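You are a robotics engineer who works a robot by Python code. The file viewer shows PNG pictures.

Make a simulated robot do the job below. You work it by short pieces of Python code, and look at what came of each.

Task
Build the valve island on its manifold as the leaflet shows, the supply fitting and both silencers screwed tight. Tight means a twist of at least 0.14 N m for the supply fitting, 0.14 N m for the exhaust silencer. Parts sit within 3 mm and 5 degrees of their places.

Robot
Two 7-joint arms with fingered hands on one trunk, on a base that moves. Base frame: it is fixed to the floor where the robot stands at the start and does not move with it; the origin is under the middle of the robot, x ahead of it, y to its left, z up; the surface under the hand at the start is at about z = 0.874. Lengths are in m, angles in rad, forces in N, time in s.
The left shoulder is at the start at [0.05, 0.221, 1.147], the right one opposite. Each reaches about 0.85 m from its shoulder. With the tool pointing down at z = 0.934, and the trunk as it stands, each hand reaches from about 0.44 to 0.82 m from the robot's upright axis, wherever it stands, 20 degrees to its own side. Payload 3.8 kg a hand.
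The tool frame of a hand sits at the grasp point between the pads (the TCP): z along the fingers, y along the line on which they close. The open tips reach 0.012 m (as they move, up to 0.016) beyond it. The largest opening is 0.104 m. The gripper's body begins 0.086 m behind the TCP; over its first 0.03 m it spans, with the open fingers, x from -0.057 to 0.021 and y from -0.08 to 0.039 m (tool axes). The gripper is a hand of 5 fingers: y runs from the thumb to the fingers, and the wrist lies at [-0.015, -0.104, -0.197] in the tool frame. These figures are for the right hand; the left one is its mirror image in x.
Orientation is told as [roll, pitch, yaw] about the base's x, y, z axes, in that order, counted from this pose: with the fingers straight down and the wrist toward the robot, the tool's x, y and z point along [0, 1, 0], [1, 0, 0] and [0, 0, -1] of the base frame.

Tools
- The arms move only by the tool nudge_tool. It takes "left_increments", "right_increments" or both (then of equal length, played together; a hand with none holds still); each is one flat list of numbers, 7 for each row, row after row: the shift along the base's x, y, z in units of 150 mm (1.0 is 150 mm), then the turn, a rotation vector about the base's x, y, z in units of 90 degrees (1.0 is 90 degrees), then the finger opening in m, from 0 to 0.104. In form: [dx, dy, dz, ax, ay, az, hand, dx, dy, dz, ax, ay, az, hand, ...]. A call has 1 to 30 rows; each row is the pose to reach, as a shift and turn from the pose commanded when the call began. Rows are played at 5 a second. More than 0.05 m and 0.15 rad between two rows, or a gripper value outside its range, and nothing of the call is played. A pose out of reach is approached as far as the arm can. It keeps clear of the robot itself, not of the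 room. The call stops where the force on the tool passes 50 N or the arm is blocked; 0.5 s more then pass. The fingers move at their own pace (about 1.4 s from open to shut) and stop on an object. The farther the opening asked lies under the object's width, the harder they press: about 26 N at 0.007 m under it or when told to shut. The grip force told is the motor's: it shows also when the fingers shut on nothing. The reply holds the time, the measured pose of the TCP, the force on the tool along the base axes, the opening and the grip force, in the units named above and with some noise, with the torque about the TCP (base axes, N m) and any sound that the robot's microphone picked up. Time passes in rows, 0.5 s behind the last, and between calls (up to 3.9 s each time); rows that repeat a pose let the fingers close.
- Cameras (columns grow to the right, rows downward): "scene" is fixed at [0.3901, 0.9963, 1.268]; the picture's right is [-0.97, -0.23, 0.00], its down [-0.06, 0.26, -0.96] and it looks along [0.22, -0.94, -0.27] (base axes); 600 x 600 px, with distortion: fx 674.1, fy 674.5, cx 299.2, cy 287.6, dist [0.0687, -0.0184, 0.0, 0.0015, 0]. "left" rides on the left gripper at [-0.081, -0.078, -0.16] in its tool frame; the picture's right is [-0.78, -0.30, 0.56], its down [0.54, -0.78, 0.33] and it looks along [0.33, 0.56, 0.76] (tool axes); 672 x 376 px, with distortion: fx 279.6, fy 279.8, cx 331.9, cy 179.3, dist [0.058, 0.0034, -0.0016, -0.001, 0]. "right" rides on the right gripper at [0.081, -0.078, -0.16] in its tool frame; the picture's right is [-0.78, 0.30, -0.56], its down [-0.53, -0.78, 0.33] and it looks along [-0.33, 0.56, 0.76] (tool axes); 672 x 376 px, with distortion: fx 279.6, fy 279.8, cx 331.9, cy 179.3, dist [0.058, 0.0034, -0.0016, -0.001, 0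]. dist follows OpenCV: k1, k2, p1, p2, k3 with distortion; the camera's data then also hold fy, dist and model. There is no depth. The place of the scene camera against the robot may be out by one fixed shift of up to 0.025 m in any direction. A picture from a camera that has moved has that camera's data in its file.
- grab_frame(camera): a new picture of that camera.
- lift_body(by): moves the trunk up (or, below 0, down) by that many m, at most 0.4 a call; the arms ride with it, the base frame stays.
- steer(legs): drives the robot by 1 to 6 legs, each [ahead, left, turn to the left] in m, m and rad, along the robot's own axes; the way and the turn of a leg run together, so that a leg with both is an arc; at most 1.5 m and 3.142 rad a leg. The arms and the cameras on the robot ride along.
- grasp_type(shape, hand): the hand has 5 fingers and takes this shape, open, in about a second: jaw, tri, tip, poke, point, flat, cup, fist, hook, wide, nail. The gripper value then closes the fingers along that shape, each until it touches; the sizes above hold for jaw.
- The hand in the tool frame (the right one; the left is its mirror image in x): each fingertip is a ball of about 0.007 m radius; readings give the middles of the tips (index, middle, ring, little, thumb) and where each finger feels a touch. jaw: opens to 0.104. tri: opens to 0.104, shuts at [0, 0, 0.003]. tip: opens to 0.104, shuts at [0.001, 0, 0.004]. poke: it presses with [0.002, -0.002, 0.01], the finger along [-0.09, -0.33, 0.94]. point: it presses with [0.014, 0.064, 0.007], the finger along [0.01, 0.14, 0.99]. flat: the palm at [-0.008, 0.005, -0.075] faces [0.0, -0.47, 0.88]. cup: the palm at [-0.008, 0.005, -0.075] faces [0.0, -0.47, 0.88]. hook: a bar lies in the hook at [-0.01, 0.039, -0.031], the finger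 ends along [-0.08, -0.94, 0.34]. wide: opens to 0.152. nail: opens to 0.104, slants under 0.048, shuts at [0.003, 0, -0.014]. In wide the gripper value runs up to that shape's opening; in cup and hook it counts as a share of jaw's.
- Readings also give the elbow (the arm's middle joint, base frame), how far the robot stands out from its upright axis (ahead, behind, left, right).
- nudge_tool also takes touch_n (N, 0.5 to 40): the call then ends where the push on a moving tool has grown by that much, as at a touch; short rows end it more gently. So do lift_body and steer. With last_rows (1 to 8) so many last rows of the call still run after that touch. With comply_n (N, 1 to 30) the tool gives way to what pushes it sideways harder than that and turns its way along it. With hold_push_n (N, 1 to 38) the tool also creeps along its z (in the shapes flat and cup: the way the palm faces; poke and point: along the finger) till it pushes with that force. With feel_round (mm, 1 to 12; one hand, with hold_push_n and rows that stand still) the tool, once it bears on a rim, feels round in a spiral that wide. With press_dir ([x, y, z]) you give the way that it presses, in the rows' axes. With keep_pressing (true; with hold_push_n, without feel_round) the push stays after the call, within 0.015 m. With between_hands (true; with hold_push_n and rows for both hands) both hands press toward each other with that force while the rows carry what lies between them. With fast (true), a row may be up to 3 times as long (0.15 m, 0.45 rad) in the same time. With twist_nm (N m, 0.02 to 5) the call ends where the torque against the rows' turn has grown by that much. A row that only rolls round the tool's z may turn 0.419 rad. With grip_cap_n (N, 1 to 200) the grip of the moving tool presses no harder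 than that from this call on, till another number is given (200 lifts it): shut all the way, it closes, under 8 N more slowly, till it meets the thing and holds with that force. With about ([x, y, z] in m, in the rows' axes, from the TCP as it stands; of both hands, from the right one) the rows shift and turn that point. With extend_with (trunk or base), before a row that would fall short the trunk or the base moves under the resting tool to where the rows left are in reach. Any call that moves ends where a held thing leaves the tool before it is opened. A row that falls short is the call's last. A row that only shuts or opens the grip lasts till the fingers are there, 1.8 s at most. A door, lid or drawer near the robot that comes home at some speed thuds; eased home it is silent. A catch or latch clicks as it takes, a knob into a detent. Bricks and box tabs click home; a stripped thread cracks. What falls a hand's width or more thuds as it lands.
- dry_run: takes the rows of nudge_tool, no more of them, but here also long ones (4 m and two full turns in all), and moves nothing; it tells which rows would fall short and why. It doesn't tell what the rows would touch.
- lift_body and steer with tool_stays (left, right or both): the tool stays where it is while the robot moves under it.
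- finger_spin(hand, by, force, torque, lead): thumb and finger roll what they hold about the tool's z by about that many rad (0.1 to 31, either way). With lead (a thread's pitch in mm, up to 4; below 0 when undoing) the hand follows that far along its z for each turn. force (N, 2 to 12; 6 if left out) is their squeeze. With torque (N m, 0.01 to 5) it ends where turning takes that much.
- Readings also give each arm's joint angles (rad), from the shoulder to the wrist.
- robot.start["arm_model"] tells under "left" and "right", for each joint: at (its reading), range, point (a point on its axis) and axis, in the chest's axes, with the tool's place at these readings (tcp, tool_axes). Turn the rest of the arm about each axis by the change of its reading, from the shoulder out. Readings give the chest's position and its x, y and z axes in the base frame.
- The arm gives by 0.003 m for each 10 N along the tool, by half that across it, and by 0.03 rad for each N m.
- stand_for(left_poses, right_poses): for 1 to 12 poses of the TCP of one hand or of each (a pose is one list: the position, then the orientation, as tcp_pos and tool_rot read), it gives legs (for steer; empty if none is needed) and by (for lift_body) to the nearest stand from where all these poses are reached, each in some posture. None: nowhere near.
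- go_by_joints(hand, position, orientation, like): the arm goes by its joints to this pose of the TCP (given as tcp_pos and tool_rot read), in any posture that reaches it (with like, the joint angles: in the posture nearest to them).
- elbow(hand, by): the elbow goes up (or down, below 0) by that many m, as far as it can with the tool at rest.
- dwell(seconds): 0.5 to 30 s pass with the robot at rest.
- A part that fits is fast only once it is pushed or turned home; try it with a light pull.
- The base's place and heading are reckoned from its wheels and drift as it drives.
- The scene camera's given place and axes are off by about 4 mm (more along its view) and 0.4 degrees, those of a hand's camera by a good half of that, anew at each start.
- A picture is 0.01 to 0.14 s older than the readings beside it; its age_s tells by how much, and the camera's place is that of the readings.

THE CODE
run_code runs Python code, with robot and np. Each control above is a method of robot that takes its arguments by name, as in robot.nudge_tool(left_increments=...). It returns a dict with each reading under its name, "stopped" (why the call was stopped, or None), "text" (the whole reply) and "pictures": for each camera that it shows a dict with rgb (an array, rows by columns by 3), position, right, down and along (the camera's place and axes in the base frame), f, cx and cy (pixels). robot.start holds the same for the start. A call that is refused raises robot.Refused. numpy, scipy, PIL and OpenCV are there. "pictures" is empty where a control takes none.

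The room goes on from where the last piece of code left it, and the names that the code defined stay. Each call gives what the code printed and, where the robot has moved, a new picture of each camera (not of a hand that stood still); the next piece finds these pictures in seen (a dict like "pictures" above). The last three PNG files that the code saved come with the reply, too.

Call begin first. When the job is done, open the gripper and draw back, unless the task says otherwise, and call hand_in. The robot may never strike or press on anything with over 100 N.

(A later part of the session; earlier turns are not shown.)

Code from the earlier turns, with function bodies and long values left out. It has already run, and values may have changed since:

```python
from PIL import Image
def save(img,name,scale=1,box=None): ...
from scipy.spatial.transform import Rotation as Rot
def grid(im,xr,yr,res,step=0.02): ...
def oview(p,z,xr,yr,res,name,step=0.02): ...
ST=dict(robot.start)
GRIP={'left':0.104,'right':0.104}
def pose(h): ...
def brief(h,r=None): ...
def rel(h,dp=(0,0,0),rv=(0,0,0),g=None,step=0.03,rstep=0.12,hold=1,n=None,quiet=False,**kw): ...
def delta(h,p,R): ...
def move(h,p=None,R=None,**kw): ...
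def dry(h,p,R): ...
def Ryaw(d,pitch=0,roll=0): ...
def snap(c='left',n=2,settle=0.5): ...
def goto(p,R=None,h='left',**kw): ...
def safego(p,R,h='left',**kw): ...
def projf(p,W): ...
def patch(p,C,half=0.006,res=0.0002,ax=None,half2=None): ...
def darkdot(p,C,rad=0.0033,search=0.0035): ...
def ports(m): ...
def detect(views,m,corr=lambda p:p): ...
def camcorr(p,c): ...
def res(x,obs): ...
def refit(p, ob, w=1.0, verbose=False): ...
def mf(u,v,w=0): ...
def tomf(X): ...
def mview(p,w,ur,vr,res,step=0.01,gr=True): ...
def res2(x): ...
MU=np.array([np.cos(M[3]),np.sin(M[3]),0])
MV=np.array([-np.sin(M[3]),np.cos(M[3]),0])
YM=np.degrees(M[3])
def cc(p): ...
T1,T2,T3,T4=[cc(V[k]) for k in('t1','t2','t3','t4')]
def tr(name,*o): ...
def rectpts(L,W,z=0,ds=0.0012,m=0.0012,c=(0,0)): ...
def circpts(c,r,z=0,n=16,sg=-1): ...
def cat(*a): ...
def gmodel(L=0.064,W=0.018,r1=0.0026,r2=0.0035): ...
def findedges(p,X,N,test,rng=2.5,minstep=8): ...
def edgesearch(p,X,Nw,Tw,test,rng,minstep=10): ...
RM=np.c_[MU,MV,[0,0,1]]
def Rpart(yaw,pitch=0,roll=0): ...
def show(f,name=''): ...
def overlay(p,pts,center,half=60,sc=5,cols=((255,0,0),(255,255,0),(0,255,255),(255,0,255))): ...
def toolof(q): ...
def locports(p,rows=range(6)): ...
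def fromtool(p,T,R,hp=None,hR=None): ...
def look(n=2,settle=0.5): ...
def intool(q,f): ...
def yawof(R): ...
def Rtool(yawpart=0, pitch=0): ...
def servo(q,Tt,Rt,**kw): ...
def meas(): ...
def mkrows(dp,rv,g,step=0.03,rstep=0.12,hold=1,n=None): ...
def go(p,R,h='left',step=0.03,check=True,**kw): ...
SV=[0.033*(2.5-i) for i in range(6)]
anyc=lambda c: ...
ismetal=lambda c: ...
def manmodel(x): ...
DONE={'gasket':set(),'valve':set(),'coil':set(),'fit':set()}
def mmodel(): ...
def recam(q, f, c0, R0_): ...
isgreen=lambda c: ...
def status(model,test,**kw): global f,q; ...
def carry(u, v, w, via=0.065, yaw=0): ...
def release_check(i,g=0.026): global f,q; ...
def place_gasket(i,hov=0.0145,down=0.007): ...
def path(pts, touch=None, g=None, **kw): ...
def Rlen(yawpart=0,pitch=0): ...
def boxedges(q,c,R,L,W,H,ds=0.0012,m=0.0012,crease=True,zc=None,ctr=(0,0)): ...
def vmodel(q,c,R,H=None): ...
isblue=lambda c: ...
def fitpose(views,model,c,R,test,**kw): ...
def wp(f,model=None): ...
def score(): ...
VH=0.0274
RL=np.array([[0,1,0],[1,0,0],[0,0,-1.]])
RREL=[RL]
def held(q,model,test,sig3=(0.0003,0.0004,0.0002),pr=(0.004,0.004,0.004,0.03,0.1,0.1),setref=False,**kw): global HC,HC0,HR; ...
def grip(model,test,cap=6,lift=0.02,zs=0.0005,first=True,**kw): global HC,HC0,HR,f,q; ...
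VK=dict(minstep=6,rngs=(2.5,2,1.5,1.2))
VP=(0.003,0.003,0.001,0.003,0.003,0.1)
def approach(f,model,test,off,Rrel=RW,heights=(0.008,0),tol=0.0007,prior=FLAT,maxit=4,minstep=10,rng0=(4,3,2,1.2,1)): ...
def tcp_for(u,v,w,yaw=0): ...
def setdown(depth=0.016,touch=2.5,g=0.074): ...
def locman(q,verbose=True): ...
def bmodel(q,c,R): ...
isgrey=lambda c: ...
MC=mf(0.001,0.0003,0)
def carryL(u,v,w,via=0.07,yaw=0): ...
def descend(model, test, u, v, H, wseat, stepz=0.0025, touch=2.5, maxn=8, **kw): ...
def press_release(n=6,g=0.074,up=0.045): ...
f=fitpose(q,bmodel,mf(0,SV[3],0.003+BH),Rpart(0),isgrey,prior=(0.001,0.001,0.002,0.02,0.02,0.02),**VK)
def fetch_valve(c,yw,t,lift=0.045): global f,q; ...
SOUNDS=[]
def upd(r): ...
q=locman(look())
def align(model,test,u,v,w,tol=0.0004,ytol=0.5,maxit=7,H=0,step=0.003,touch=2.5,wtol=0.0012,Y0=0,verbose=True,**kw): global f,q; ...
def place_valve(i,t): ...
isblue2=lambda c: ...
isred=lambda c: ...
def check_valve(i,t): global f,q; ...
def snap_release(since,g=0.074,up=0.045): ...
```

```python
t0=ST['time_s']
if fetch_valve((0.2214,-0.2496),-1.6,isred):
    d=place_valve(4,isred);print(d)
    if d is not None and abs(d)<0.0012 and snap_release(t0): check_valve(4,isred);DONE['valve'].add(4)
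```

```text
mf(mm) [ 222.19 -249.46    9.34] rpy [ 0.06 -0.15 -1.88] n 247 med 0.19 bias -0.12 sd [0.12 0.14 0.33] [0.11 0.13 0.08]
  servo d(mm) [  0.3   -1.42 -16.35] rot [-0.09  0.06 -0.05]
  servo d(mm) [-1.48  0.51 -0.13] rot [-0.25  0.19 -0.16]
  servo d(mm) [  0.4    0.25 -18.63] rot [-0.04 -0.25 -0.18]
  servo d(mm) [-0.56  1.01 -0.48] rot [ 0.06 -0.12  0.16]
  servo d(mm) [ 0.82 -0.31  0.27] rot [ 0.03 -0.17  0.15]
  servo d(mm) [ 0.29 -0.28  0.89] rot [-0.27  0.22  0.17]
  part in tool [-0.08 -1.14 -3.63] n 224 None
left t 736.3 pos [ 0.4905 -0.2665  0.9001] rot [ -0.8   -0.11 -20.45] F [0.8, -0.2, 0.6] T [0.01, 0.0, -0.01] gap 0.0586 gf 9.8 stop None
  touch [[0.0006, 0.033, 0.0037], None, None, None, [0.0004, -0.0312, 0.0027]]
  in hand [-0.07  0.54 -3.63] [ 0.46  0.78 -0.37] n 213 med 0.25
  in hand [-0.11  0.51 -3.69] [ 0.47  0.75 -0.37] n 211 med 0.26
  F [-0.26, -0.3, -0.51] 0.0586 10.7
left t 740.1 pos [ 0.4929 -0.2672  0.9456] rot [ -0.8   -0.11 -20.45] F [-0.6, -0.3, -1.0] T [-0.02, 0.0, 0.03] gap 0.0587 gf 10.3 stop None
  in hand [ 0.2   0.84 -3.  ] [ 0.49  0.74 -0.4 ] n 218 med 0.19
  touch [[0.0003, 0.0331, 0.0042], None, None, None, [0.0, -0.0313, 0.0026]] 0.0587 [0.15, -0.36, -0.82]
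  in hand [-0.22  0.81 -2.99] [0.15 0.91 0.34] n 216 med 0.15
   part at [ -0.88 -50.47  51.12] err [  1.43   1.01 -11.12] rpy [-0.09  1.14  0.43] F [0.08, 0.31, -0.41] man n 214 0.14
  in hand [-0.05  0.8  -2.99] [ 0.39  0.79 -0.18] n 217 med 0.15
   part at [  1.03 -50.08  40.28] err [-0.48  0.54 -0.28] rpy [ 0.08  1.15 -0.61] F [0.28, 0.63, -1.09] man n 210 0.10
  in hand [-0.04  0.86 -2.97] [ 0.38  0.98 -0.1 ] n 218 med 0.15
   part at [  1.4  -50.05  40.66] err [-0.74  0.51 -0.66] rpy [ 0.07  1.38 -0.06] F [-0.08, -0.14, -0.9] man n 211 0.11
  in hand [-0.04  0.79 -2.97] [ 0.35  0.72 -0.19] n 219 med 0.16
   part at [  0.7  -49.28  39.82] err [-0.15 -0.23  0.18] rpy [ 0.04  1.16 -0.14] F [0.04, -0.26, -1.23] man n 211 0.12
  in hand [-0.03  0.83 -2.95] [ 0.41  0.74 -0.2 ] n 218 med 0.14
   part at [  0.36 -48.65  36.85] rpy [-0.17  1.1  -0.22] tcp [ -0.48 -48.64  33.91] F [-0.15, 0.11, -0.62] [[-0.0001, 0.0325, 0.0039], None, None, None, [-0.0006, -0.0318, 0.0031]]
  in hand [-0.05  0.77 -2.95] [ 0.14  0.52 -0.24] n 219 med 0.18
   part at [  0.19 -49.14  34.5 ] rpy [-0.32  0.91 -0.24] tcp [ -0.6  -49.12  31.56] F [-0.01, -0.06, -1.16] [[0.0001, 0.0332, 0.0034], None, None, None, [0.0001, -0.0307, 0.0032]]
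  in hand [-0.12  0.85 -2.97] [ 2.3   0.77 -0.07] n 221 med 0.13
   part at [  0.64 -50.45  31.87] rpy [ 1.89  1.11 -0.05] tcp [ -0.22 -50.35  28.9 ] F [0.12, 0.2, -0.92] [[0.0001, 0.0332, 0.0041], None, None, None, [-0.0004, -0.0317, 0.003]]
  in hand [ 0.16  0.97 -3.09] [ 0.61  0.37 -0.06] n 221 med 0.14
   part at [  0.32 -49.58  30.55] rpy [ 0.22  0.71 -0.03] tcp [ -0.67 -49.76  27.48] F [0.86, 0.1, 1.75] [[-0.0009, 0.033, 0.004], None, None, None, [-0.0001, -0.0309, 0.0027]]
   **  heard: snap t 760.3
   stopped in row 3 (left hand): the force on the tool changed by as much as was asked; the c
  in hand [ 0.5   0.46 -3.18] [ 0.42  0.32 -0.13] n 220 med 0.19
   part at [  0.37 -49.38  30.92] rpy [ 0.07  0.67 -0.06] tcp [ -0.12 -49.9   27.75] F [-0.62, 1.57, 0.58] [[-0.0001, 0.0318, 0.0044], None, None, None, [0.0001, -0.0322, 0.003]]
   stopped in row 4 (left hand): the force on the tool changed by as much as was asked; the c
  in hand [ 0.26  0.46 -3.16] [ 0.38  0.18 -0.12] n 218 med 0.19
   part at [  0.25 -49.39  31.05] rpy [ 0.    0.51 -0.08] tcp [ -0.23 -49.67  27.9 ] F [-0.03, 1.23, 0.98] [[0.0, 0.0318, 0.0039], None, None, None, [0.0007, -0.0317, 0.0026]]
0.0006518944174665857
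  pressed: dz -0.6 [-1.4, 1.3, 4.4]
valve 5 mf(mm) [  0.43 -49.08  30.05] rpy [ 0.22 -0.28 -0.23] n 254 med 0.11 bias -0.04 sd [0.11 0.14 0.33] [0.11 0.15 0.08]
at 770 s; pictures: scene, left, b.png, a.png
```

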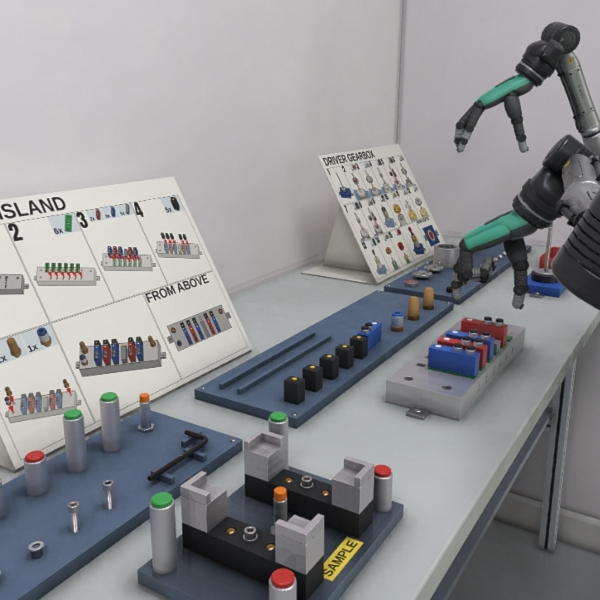

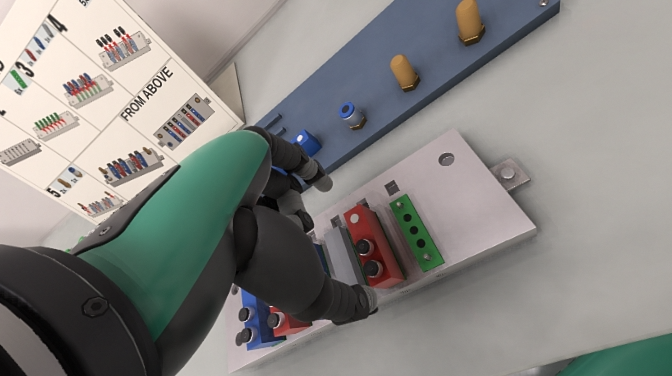

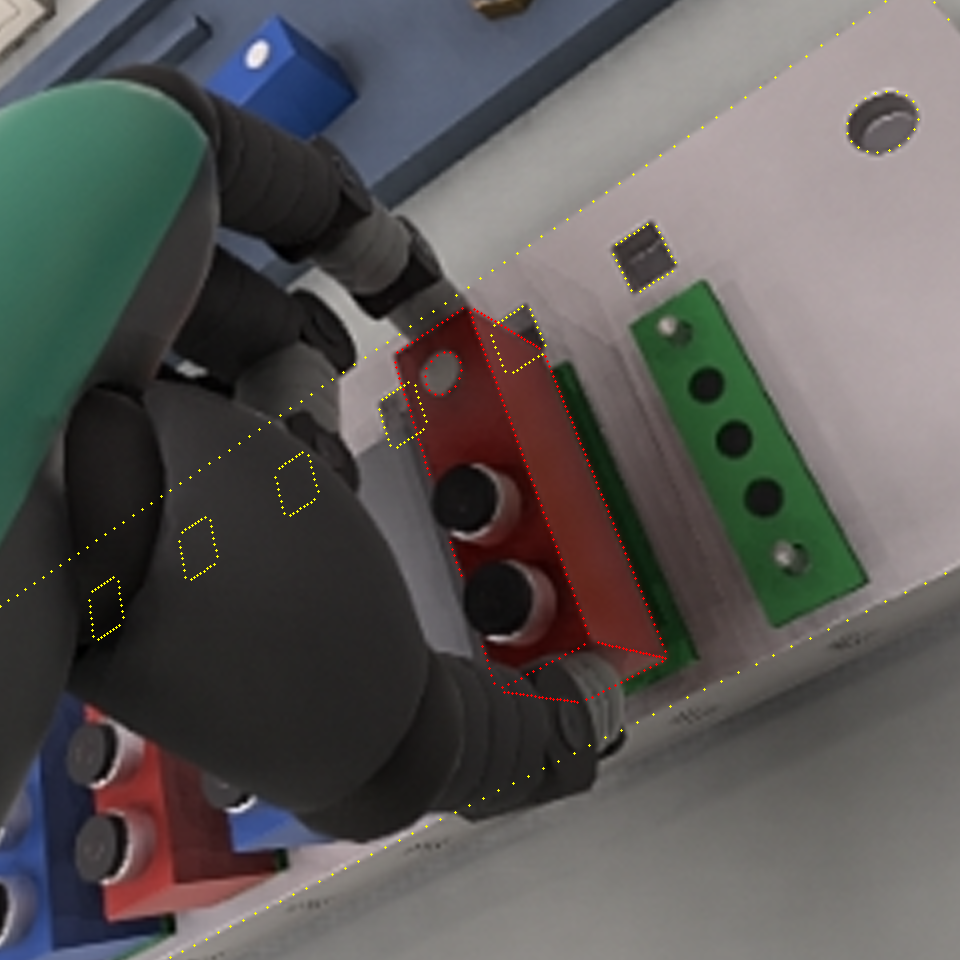

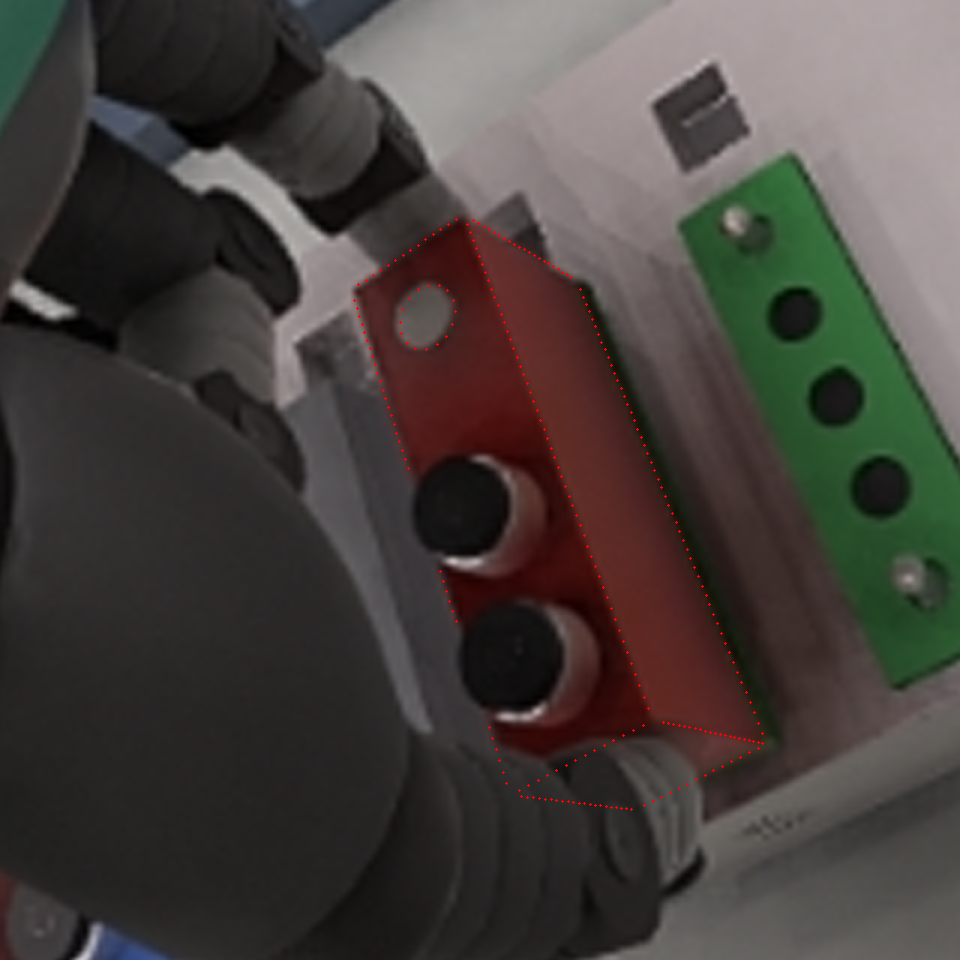

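```python
RX=np.diag([-1,1,-1.]);RREL[0]=RX
rel('left',(0,0,0.01),g=0.032,quiet=True)
go(mf(0.159,0.0105,0.075),Rlen(6.5));go(mf(0.159,0.0105,0.04),Rlen(6.5))
q,f,ok=approach(dict(c=mf(0.159,0.0105,0.0084),R=Rpart(-83.5)),vmodel,isblue,(0.0,0,-0.0035),Rrel=RX,heights=(0.021,0),prior=VP,minstep=6,tol=0.001,rng0=(6,5,4,3,2,1.2,1))
Image.fromarray(overlay(q,[wp(f)],f['c'],110,4)).save('b.png')
if ok: ok=grip(vmodel,isblue,cap=10,lift=0.012,first=False,**VK)
```

```text
mf(mm) [159.4    8.03   8.84] rpy [ -0.07  -0.19 -83.21] n 182 med 0.13 bias 0.01 sd [0.19 0.27 0.67] [0.12 0.13 0.12]
  servo d(mm) [ -0.03  -2.42 -14.56] rot [-0.27  0.13  0.19]
  servo d(mm) [ 1.9   1.14 -0.32] rot [-0.19 -0.3  -0.33]
  servo d(mm) [ -0.71   0.15 -21.06] rot [ 0.14  0.01 -0.24]
  part in tool [-0.36 -0.29 -3.34] n 156 None
left t 783.2 pos [ 0.5159 -0.0036  0.8979] rot [ -0.34  -0.06 -12.49] F [-0.2, 0.6, 0.5] T [-0.01, 0.0, -0.04] gap 0.015 gf 9.7 stop None
  touch [[-0.001, 0.0071, 0.0038], None, None, None, [0.0003, -0.0111, 0.0024]]
  in hand [-0.18 -0.88 -3.19] [ 0.81 -0.2  -1.17] n 144 med 0.17
  in hand [-0.18 -0.89 -3.18] [ 0.89 -0.25 -1.18] n 143 med 0.17
  F [0.04, -0.01, -0.15] 0.015 10.2
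left t 784.9 pos [ 0.5157 -0.0017  0.908 ] rot [ -0.34  -0.06 -12.49] F [0.6, -0.5, -0.4] T [0.01, 0.02, 0.01] gap 0.0149 gf 9.9 stop None
  in hand [-0.33 -0.79 -3.31] [ 0.49  0.   -0.49] n 145 med 0.12
  touch [[-0.0006, 0.0079, 0.0041], None, None, None, [0.0003, -0.0105, 0.0023]] 0.0149 [0.29, 0.3, -0.51]
at 785 s; pictures: scene, left, b.png, a.png
```

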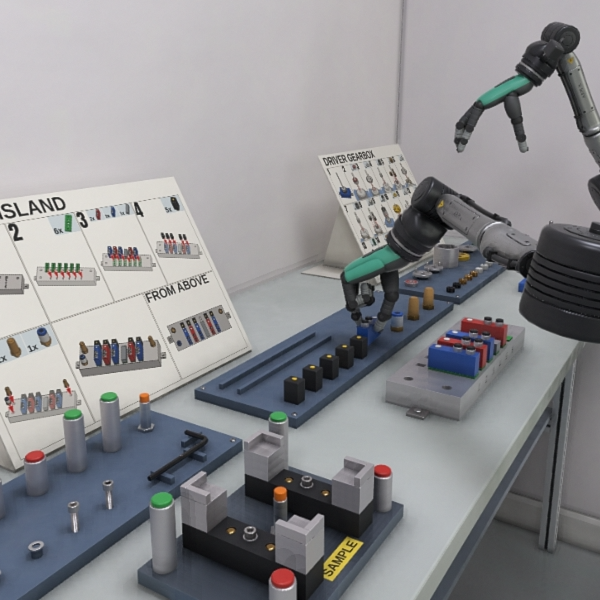

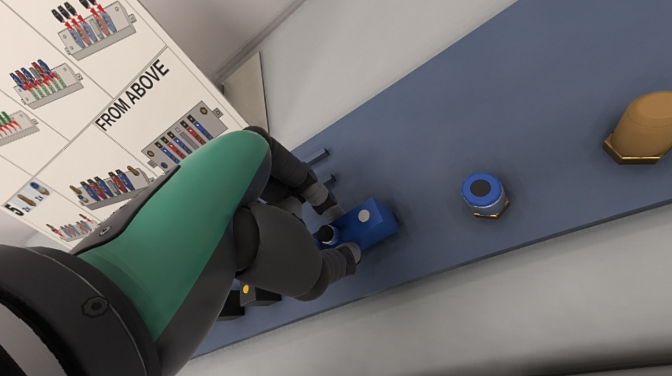

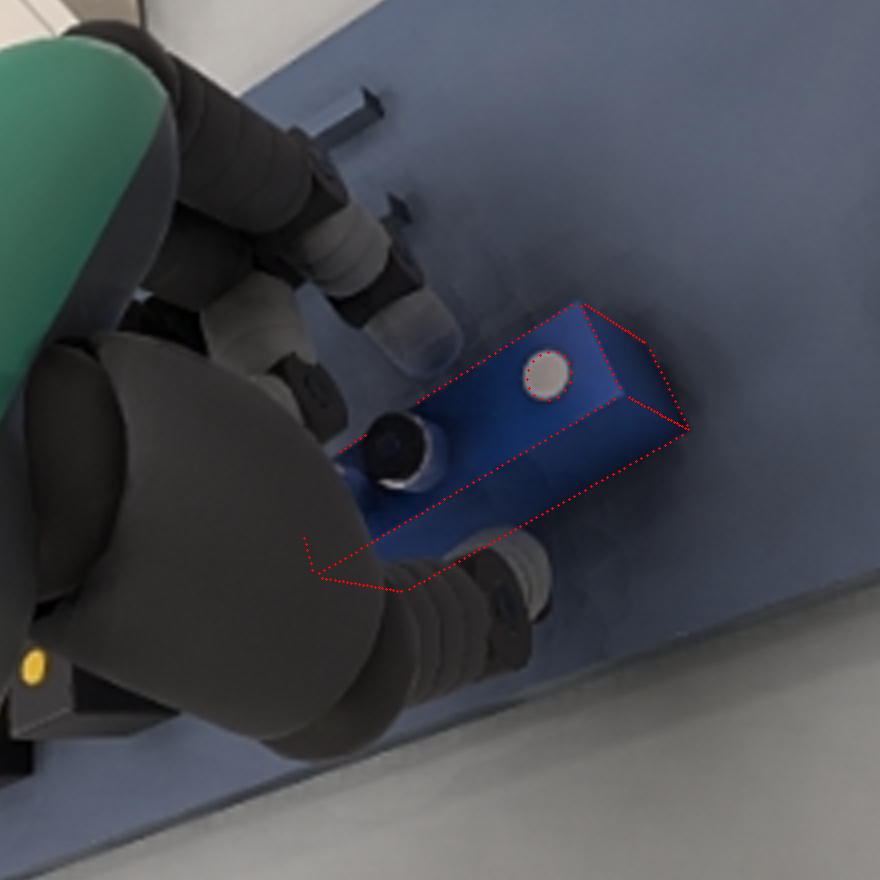

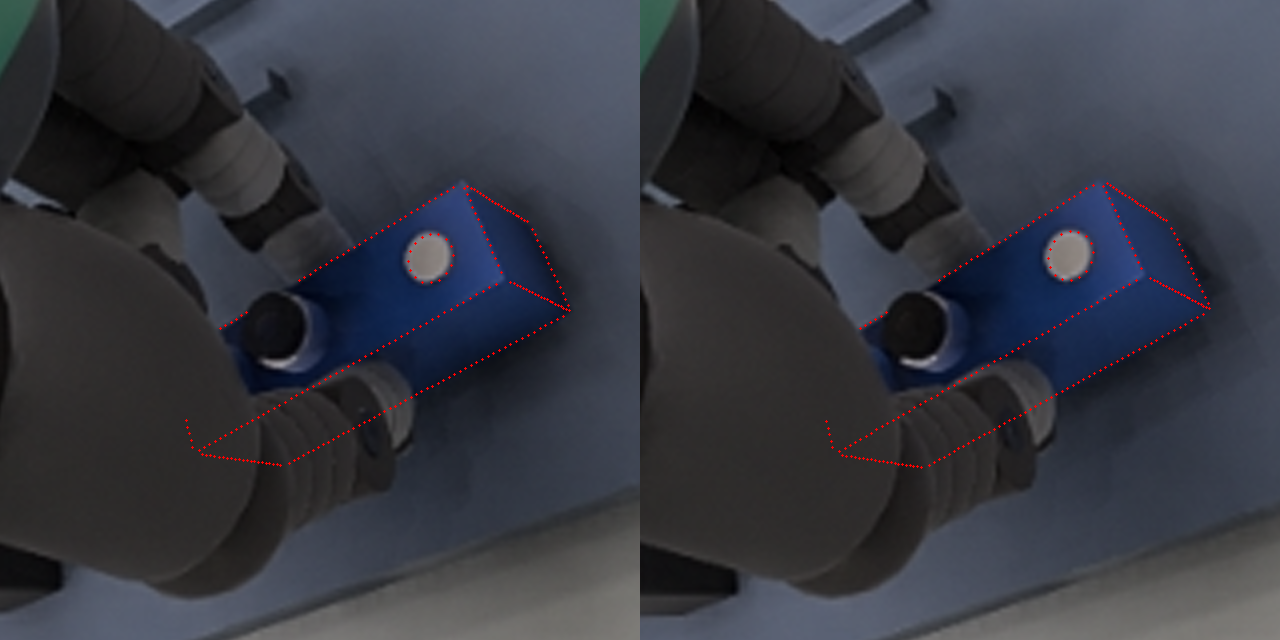

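```python
go(*tcp_for(0.205,-0.03,0.022,-83),step=0.012);go(*tcp_for(0.225,-0.06,0.020,-50),step=0.012)
q=look();f=held(q,vmodel,isblue,**VK);show(f)
setdown(g=0.034)
RREL[0]=RL;t0=ST['time_s']
if fetch_valve((0.225,-0.06),-50,isblue):
    d=place_valve(5,isblue2);print(d)
    if d is not None and abs(d)<0.0012 and snap_release(t0): check_valve(5,isblue2);DONE['valve'].add(5)
```

```text
in hand [-0.35  0.69 -3.48] [-2.38  0.14 -0.58] n 155 med 0.12
 mf(mm) [226.36 -57.75  18.45] rpy [ -2.71   0.54 -50.55] n 155 med 0.12 bias -0.00 sd [0.08 0.1  0.19] [0.14 0.19 0.13]
left t 792.6 pos [ 0.5559 -0.0869  0.8989] rot [ 0.46  0.29 21.2 ] F [-0.1, -0.6, -0.7] T [0.0, 0.0, 0.02] gap 0.0171 gf 9.5 stop stopped in row 10 (left hand): the force on the tool changed by as much as was asked; the commanded pose now lies on the row's line, as far along as the tool got
  down [ 0.2257 -0.0585  0.0057] [-0.34, 0.1, 0.07]
LOW ELBOW [0.3033, 0.2406, 1.0494]
 mf(mm) [225.68 -58.96   8.99] rpy [  0.     0.12 -50.84] n 252 med 0.11 bias 0.03 sd [0.13 0.14 0.33] [0.1  0.13 0.07]
  servo d(mm) [  2.04  -0.15 -15.84] rot [ 0.12 -0.16 -0.68]
  servo d(mm) [ -0.16  -0.07 -18.96] rot [-0.12  0.31 -0.13]
  servo d(mm) [-0.65 -0.09 -0.9 ] rot [ 0.16 -0.13 -0.27]
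  part in tool [-0.28 -1.62 -3.67] n 200 None
left t 811.3 pos [ 0.5557 -0.0903  0.8989] rot [  0.23   0.06 -69.96] F [0.3, -0.5, -0.6] T [-0.05, 0.01, -0.02] gap 0.0597 gf 9.6 stop None
  touch [[0.0003, 0.0306, 0.0046], None, None, None, [-0.0001, -0.0335, 0.0033]]
  in hand [-0.32 -1.73 -4.02] [-0.48  0.    0.37] n 197 med 0.18
  in hand [-0.33 -1.71 -4.03] [-0.51  0.1   0.38] n 197 med 0.18
  F [-0.04, -0.05, 0.2] 0.0587 10.0
left t 814.8 pos [ 0.5553 -0.0888  0.9433] rot [  0.23   0.06 -69.96] F [0.3, -0.1, -0.5] T [0.0, 0.01, -0.01] gap 0.0587 gf 10.2 stop None
  in hand [-0.18 -1.74 -3.94] [-0.35 -0.03  0.15] n 211 med 0.23
  touch [[0.0004, 0.0297, 0.0035], None, None, None, [0.0, -0.0334, 0.0041]] 0.0587 [0.26, -0.07, -1.12]
  in hand [-0.01 -1.6  -4.01] [0.07 0.31 0.37] n 212 med 0.14
   part at [ -2.12 -80.59  49.43] err [ 2.28 -1.8  -9.43] rpy [-0.22  0.33  0.58] F [-0.2, -0.03, -0.94] man n 157 0.15
  in hand [-0.07 -1.61 -4.03] [0.11 0.39 0.36] n 211 med 0.17
   part at [  0.81 -82.88  39.46] err [-0.62  0.49  0.54] rpy [-0.23  0.41  0.08] F [0.07, -0.18, -0.76] man n 148 0.14
  in hand [-0.15 -1.66 -3.99] [ 0.25  0.67 -1.11] n 214 med 0.17
   part at [ -0.   -82.81  39.49] err [0.4  0.2  0.51] rpy [ 0.2   0.84 -1.34] F [-0.07, -0.19, -0.97] man n 145 0.12
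  in hand [-0.53 -1.66 -3.87] [-0.13  0.48 -0.31] n 214 med 0.18
   part at [  0.74 -81.7   39.45] err [-0.45 -0.64  0.55] rpy [-0.34  0.6   0.43] F [-0.07, 0.22, -0.36] man n 149 0.10
  in hand [-0.54 -1.74 -3.88] [-0.14  0.28 -0.41] n 211 med 0.18
   part at [  0.28 -82.37  40.42] err [-0.04 -0.   -0.42] rpy [-0.28  0.49  0.34] F [0.08, -0.03, -0.85] man n 150 0.13
  in hand [-0.96 -1.6  -3.83] [-0.48  0.58  0.61] n 217 med 0.15
   part at [  0.08 -83.54  37.29] rpy [-0.68  0.79  1.34] tcp [  1.65 -82.57  33.45] F [-0.14, -0.04, -0.7] [[0.0004, 0.03, 0.0044], None, None, None, [-0.0003, -0.0341, 0.0029]]
  in hand [-0.63 -1.57 -3.86] [-0.18  0.56 -0.09] n 216 med 0.17
   part at [ -0.12 -82.41  36.68] rpy [-0.37  0.72  0.67] tcp [  1.43 -81.78  32.81] F [-0.33, 0.61, -0.72] [[-0.0004, 0.0298, 0.0037], None, None, None, [0.0003, -0.0343, 0.0032]]
  in hand [-0.64 -1.54 -3.87] [-0.08  0.84 -0.06] n 216 med 0.17
   part at [  0.82 -82.37  33.79] rpy [-0.28  1.04  0.66] tcp [  2.33 -81.72  29.91] F [-0.47, 0.12, -0.53] [[0.0001, 0.0305, 0.0036], None, None, None, [0.0001, -0.034, 0.0032]]
  in hand [-0.64 -1.51 -3.85] [ 0.19  0.95 -0.08] n 220 med 0.21
   part at [  0.87 -82.36  31.72] rpy [-0.1   1.11  0.63] tcp [  2.36 -81.72  27.86] F [-0.82, 0.24, -0.59] [[0.0006, 0.0294, 0.0038], None, None, None, [-0.0005, -0.0345, 0.0022]]
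   stopped in row 4 (left hand): the force on the tool changed by as much as was asked; the c
  in hand [-0.51 -1.66 -3.9 ] [ 0.28 -0.   -0.34] n 216 med 0.23
   part at [  0.69 -82.26  30.44] rpy [-0.01  0.02  0.38] tcp [  2.35 -81.75  26.54] F [-0.83, 0.25, 0.6] [[0.0003, 0.0298, 0.0036], None, None, None, [-0.0004, -0.0336, 0.0026]]
   stopped in row 4 (left hand): the force on the tool changed by as much as was asked; the c
  in hand [-0.7  -1.59 -3.81] [ 0.36  0.05 -0.03] n 219 med 0.23
   part at [  0.25 -82.25  30.18] rpy [ 0.19 -0.17  0.68] tcp [  1.85 -81.54  26.38] F [-0.01, 0.19, 0.98] [[-0.0006, 0.0308, 0.0039], None, None, None, [0.0003, -0.0338, 0.0032]]
-0.00021596935502634154
   **  heard: snap t 840.2
  pressed: dz -0.4 [-0.6, 0.0, 5.0]
valve 6 mf(mm) [  0.54 -81.87  29.79] rpy [ 0.44 -0.18  0.71] n 251 med 0.08 bias -0.03 sd [0.11 0.14 0.34] [0.11 0.14 0.07]
at 846 s; pictures: scene, left, b.png, a.png
```

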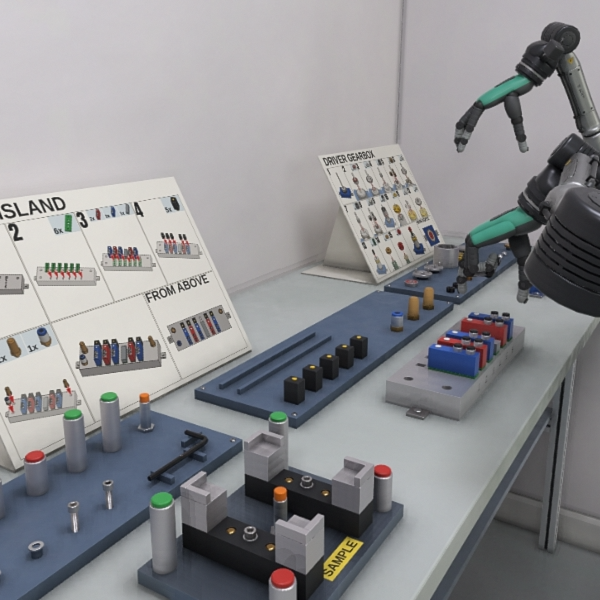

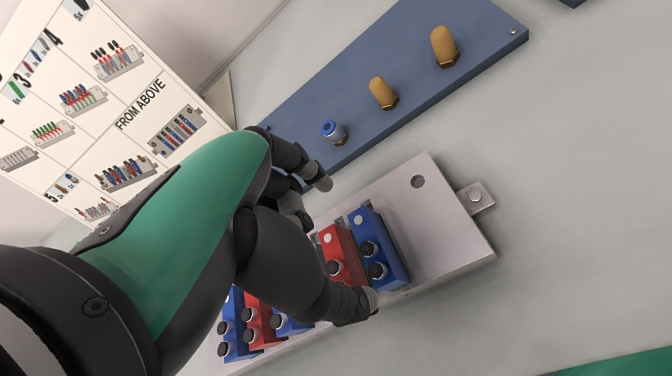

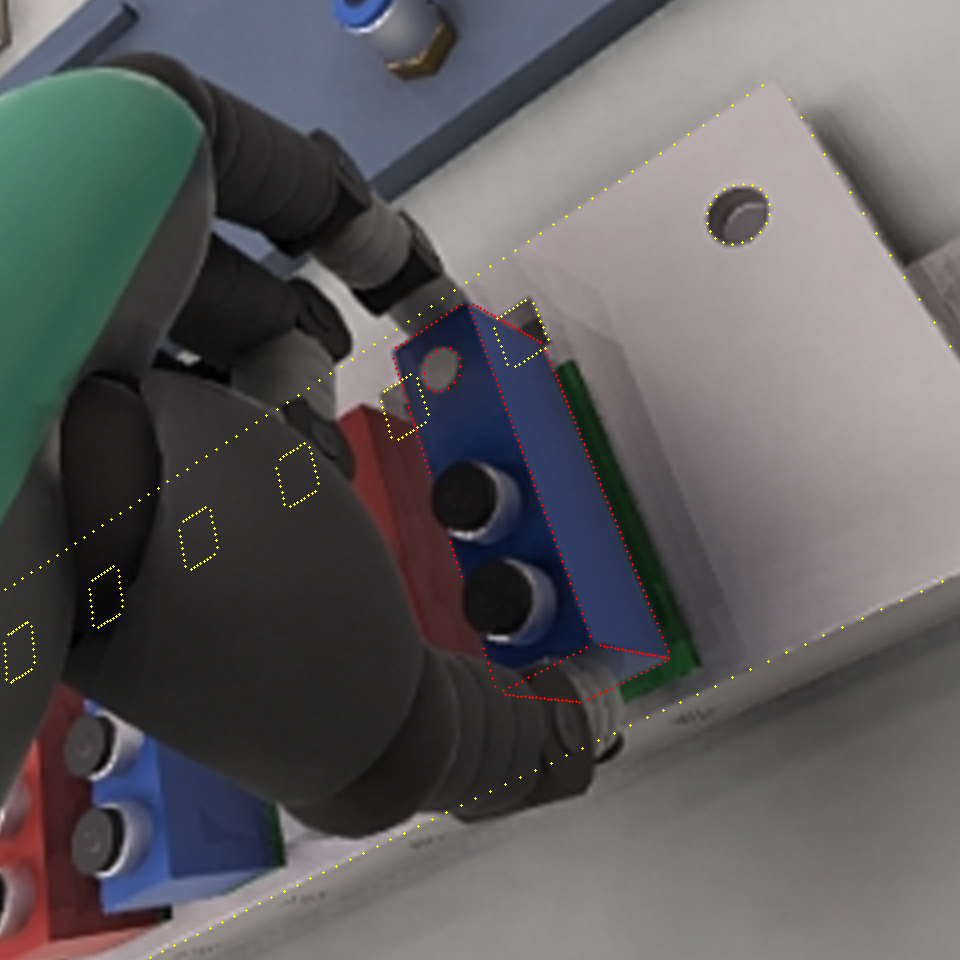

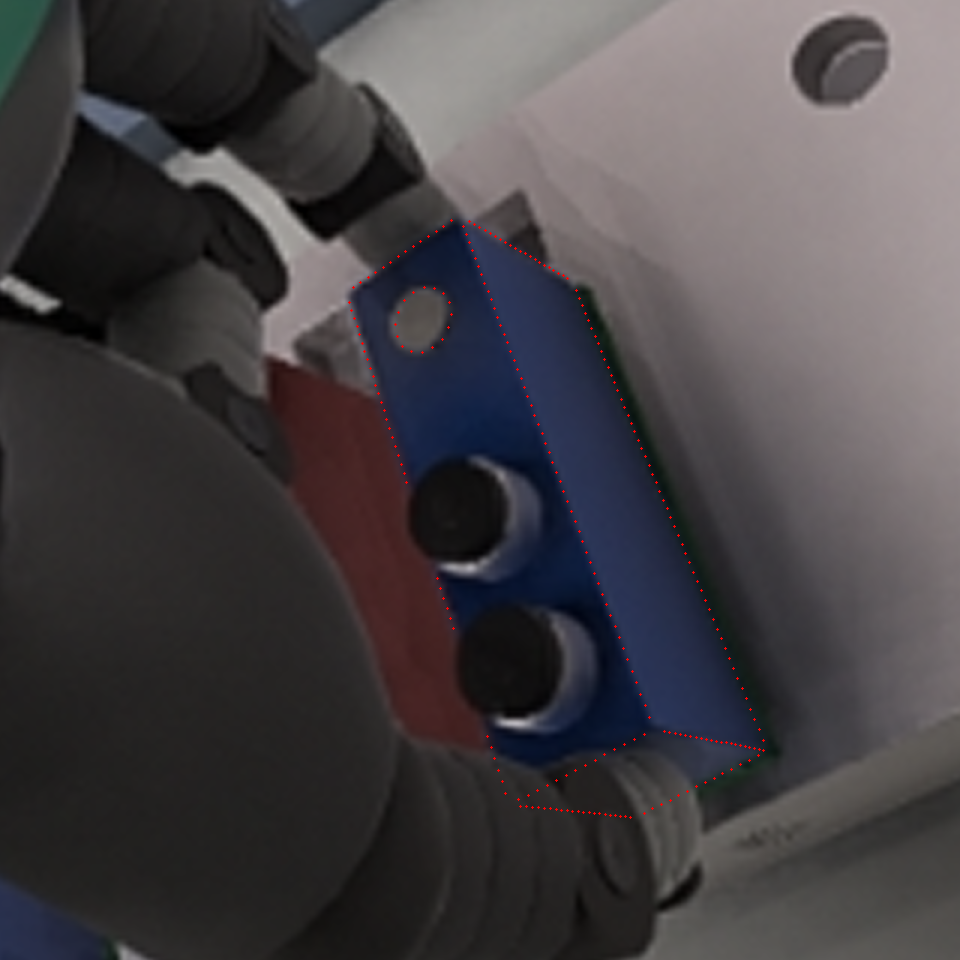

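```python
DONE['valve'].add(3)
rel('left',(0,0,0.015),g=0.028,quiet=True)
go(mf(0.06,0.0,0.09),Rtool(45));go(mf(0.03,0.03,0.09),Rtool(10))
r=upd(robot.steer(legs=[[0.07,0,0]]));print(r['stopped'],ST['robot x, y, heading'],tomf(ST['left_tcp_pos']),ST['left_elbow'])
def reloc():
    global MC,RM,MU,MV,YM
    q=look();Pm,Nm=mmodel()
    fm=fitpose(q,(Pm,Nm),MC,RM,ismetal,prior=(0.005,0.005,0.001,0.002,0.002,0.02),rngs=(8,6,4,2.5,1.5,1),minstep=7);show(fm,'manifold')
    return q,fm
q,fm=reloc();Image.fromarray(overlay(q,[wp(fm)],MC,180,3)).save('a.png')
qa=q
go(mf(0.16,0.065,0.06),Rtool(0));qb=look()
go(mf(0.1515,0.0615,0.04),Rtool(0));qc=look();print(ST['left_elbow'])
save(qc['rgb'],'b.png',4,(270,120,570,376))
```

```text
LOW ELBOW [0.2504, 0.3977, 1.0397]
None [-0.0073, -0.0026, 0.004] [0.0969 0.0512 0.089 ] [0.318, 0.3969, 1.0373]
manifold mf(mm) [-0.86 -0.9  -0.14] rpy [0.02 0.05 0.06] n 372 med 0.14 bias -0.03 sd [0.03 0.04 0.1 ] [0.04 0.1  0.01]
LOW ELBOW [0.3484, 0.346, 1.0292]
LOW ELBOW [0.3447, 0.3545, 1.0222]
[0.3447, 0.3545, 1.0222]
at 857 s; pictures: scene, right, left, a.png, b.png
```

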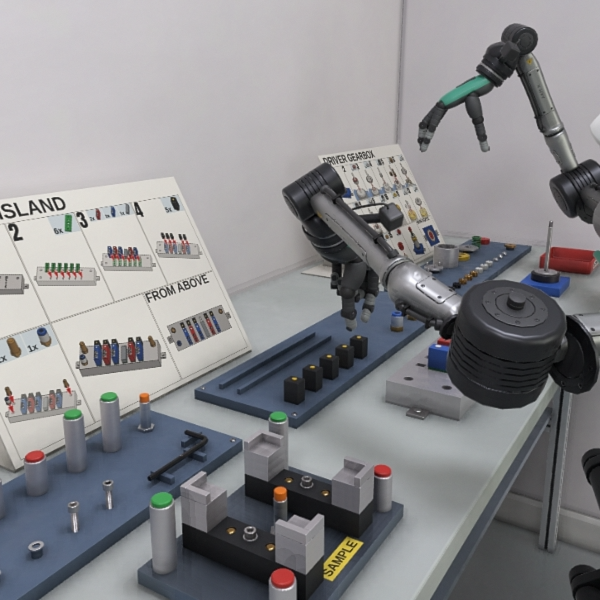

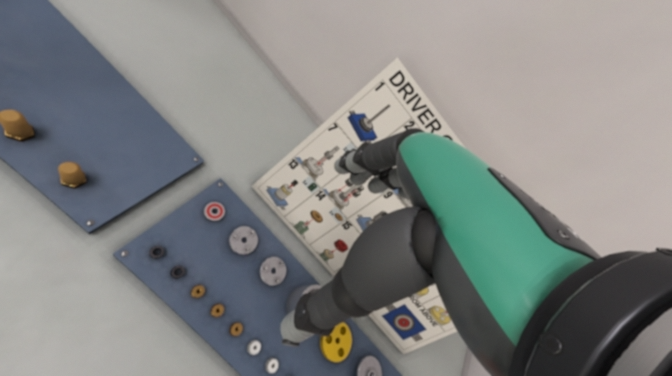

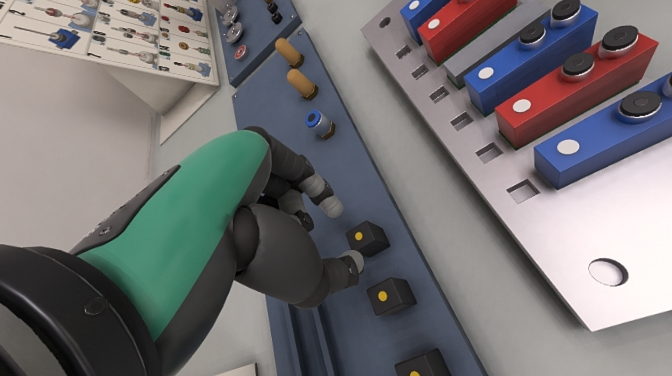

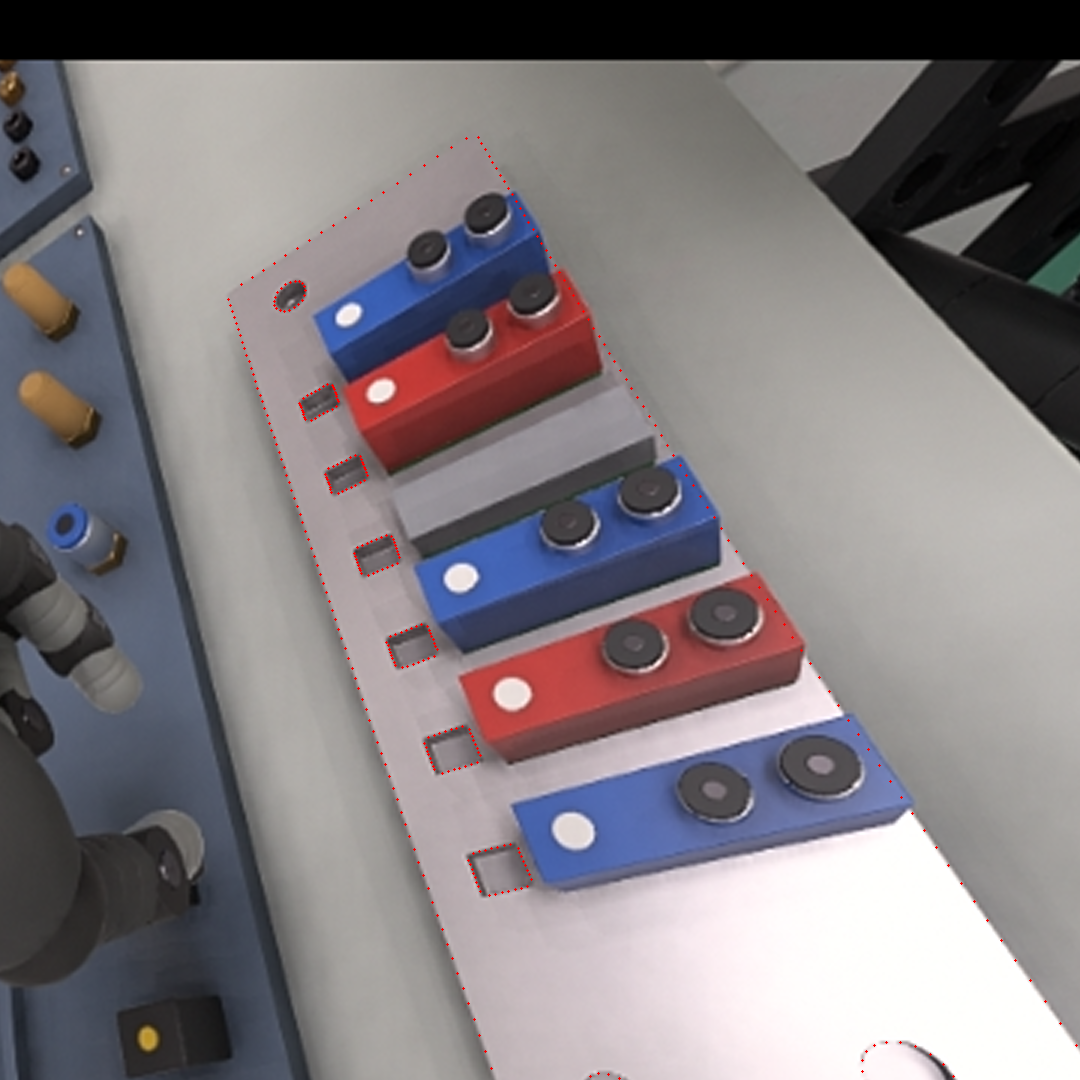

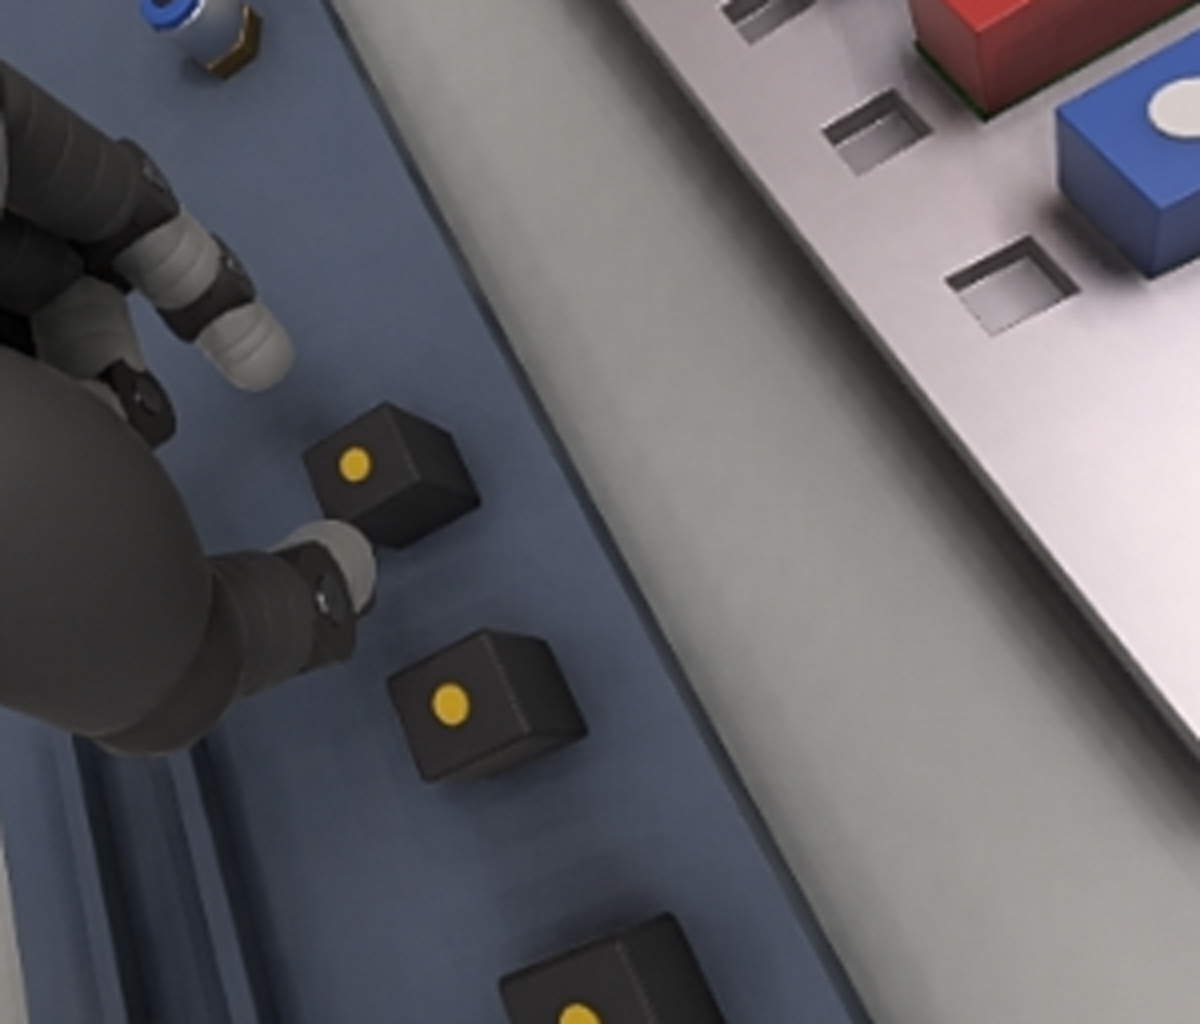

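```python
MC=mf(-0.0008,-0.0008,0)
upd(robot.elbow(hand='left',by=0.10));print(ST['left_elbow'],ST['stopped'])
CD=[0.022,0.018,0.032,0.003,0.0008]
def cmodel(q,c,R):
    P_,N,T=boxedges(q,c,R,CD[0],CD[1],CD[2],ds=0.0009,m=0.0015,crease=False)
    a,b=circpts((0,0),CD[3],CD[4],24)
    return np.vstack([P_,a]),np.vstack([N,b]),np.vstack([T,np.cross(b,[0,0,1.])])
isblack=lambda c:(c.max(1)<85)&(c[:,2]<1.22*c[:,0]+3)&(c[:,0]<1.6*c[:,2]+5)
CK=dict(minstep=5,rngs=(2.5,2,1.5,1.2))
def cscore(verbose=False):
    out=[];ims=[]
    for p,v in((qb,0.0615),(qb,0.1065),(qb,0.1515),(qc,0.0615),(qc,0.1065),(T4,0.0615),(T4,0.1065)):
        f=fitpose(p,cmodel,mf(0.1515,v,-0.019+CD[2]),Rpart(0),isblack,prior=(0.003,0.003,0.002,0.001,0.001,0.05),rngs=(4,3,2,1.5,1.2),minstep=5);out.append([f['med'],f['cost']/f['n'],tomf(f['c'])[2]*1000,f['n'],f['bias']])
        if verbose: show(f);ims.append(overlay(p,[wp(f)],f['c'],40,5))
    if verbose: Image.fromarray(np.vstack([np.hstack(ims[:3]),np.hstack(ims[3:6])])).save('a.png')
    return np.mean(out,0)
for j,vals in((2,(0.030,0.031,0.032,0.033,0.034)),(0,(0.021,0.0215,0.022,0.0225)),(1,(0.017,0.0175,0.018)),(4,(0.0002,0.0006,0.001,0.0014)),(3,(0.0027,0.003,0.0033))):
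    sc_=[]
    for x in vals: CD[j]=x;s_=cscore();sc_.append(s_[1]);print(j,x,s_)
    CD[j]=vals[int(np.argmin(sc_))]
print(CD);cscore(True)
```

```text
[0.3221, 0.3594, 1.1184] None
2 0.03 [  0.2322   0.2121   6.3961 150.7143  -0.1807]
2 0.031 [  0.2516   0.2156   5.4022 152.4286  -0.2002]
2 0.032 [  0.2619   0.2665   4.4571 154.      -0.2041]
2 0.033 [  0.2627   0.3283   4.8768 155.4286  -0.2107]
2 0.034 [  0.2661   0.3436   5.2564 150.1429  -0.2176]
0 0.021 [  0.2192   0.2595   8.7612 148.      -0.1197]
0 0.0215 [  0.2217   0.2091   7.6056 148.1429  -0.1598]
0 0.022 [  0.2322   0.2121   6.3961 150.7143  -0.1807]
0 0.0225 [  0.2536   0.279    5.172  150.8571  -0.2063]
1 0.017 [  0.1518   0.2161  11.4293 146.4286  -0.0242]
1 0.0175 [  0.1592   0.1677   9.4308 148.4286  -0.0915]
1 0.018 [  0.2217   0.2091   7.6056 148.1429  -0.1598]
4 0.0002 [  0.1758   0.1938   9.6231 147.7143  -0.0931]
4 0.0006 [  0.1702   0.1718   9.5877 148.4286  -0.0986]
4 0.001 [  0.1552   0.1643   9.2399 148.7143  -0.0799]
4 0.0014 [  0.1347   0.1669   8.7763 148.5714  -0.0515]
3 0.0027 [  0.2907   0.2011  11.2288 149.      -0.2408]
3 0.003 [  0.1552   0.1643   9.2399 148.7143  -0.0799]
3 0.0033 [  0.145    0.1818   7.0952 148.1429   0.0921]
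[0.0215, 0.0175, 0.03, 0.003, 0.001]
 mf(mm) [152.16  59.25   8.25] rpy [0.01 0.02 0.4 ] n 158 med 0.11 bias -0.10 sd [0.22 0.26 0.66] [0.05 0.05 0.36]
 mf(mm) [151.83 105.16   9.49] rpy [ 0.05  0.01 -0.85] n 154 med 0.15 bias -0.09 sd [0.22 0.13 0.65] [0.05 0.06 0.27]
 mf(mm) [151.36 150.35  10.91] rpy [ 0.   -0.04 -0.01] n 116 med 0.18 bias -0.07 sd [0.23 0.04 0.69] [0.05 0.06 0.21]
 mf(mm) [152.63  59.     8.67] rpy [0.   0.02 0.53] n 140 med 0.16 bias -0.14 sd [0.24 0.25 0.61] [0.05 0.06 0.35]
 mf(mm) [152.31 104.87   9.44] rpy [ 0.07 -0.02  0.22] n 150 med 0.16 bias -0.05 sd [0.25 0.12 0.63] [0.05 0.06 0.26]
 mf(mm) [150.84  59.59   8.27] rpy [-0.01 -0.    0.16] n 161 med 0.14 bias -0.06 sd [0.07 0.38 0.76] [0.06 0.05 0.28]
 mf(mm) [151.02 105.72   9.66] rpy [-0.03 -0.04 -0.1 ] n 162 med 0.17 bias -0.03 sd [0.07 0.24 0.76] [0.06 0.05 0.28]
at 859 s; pictures: scene, a.png
```

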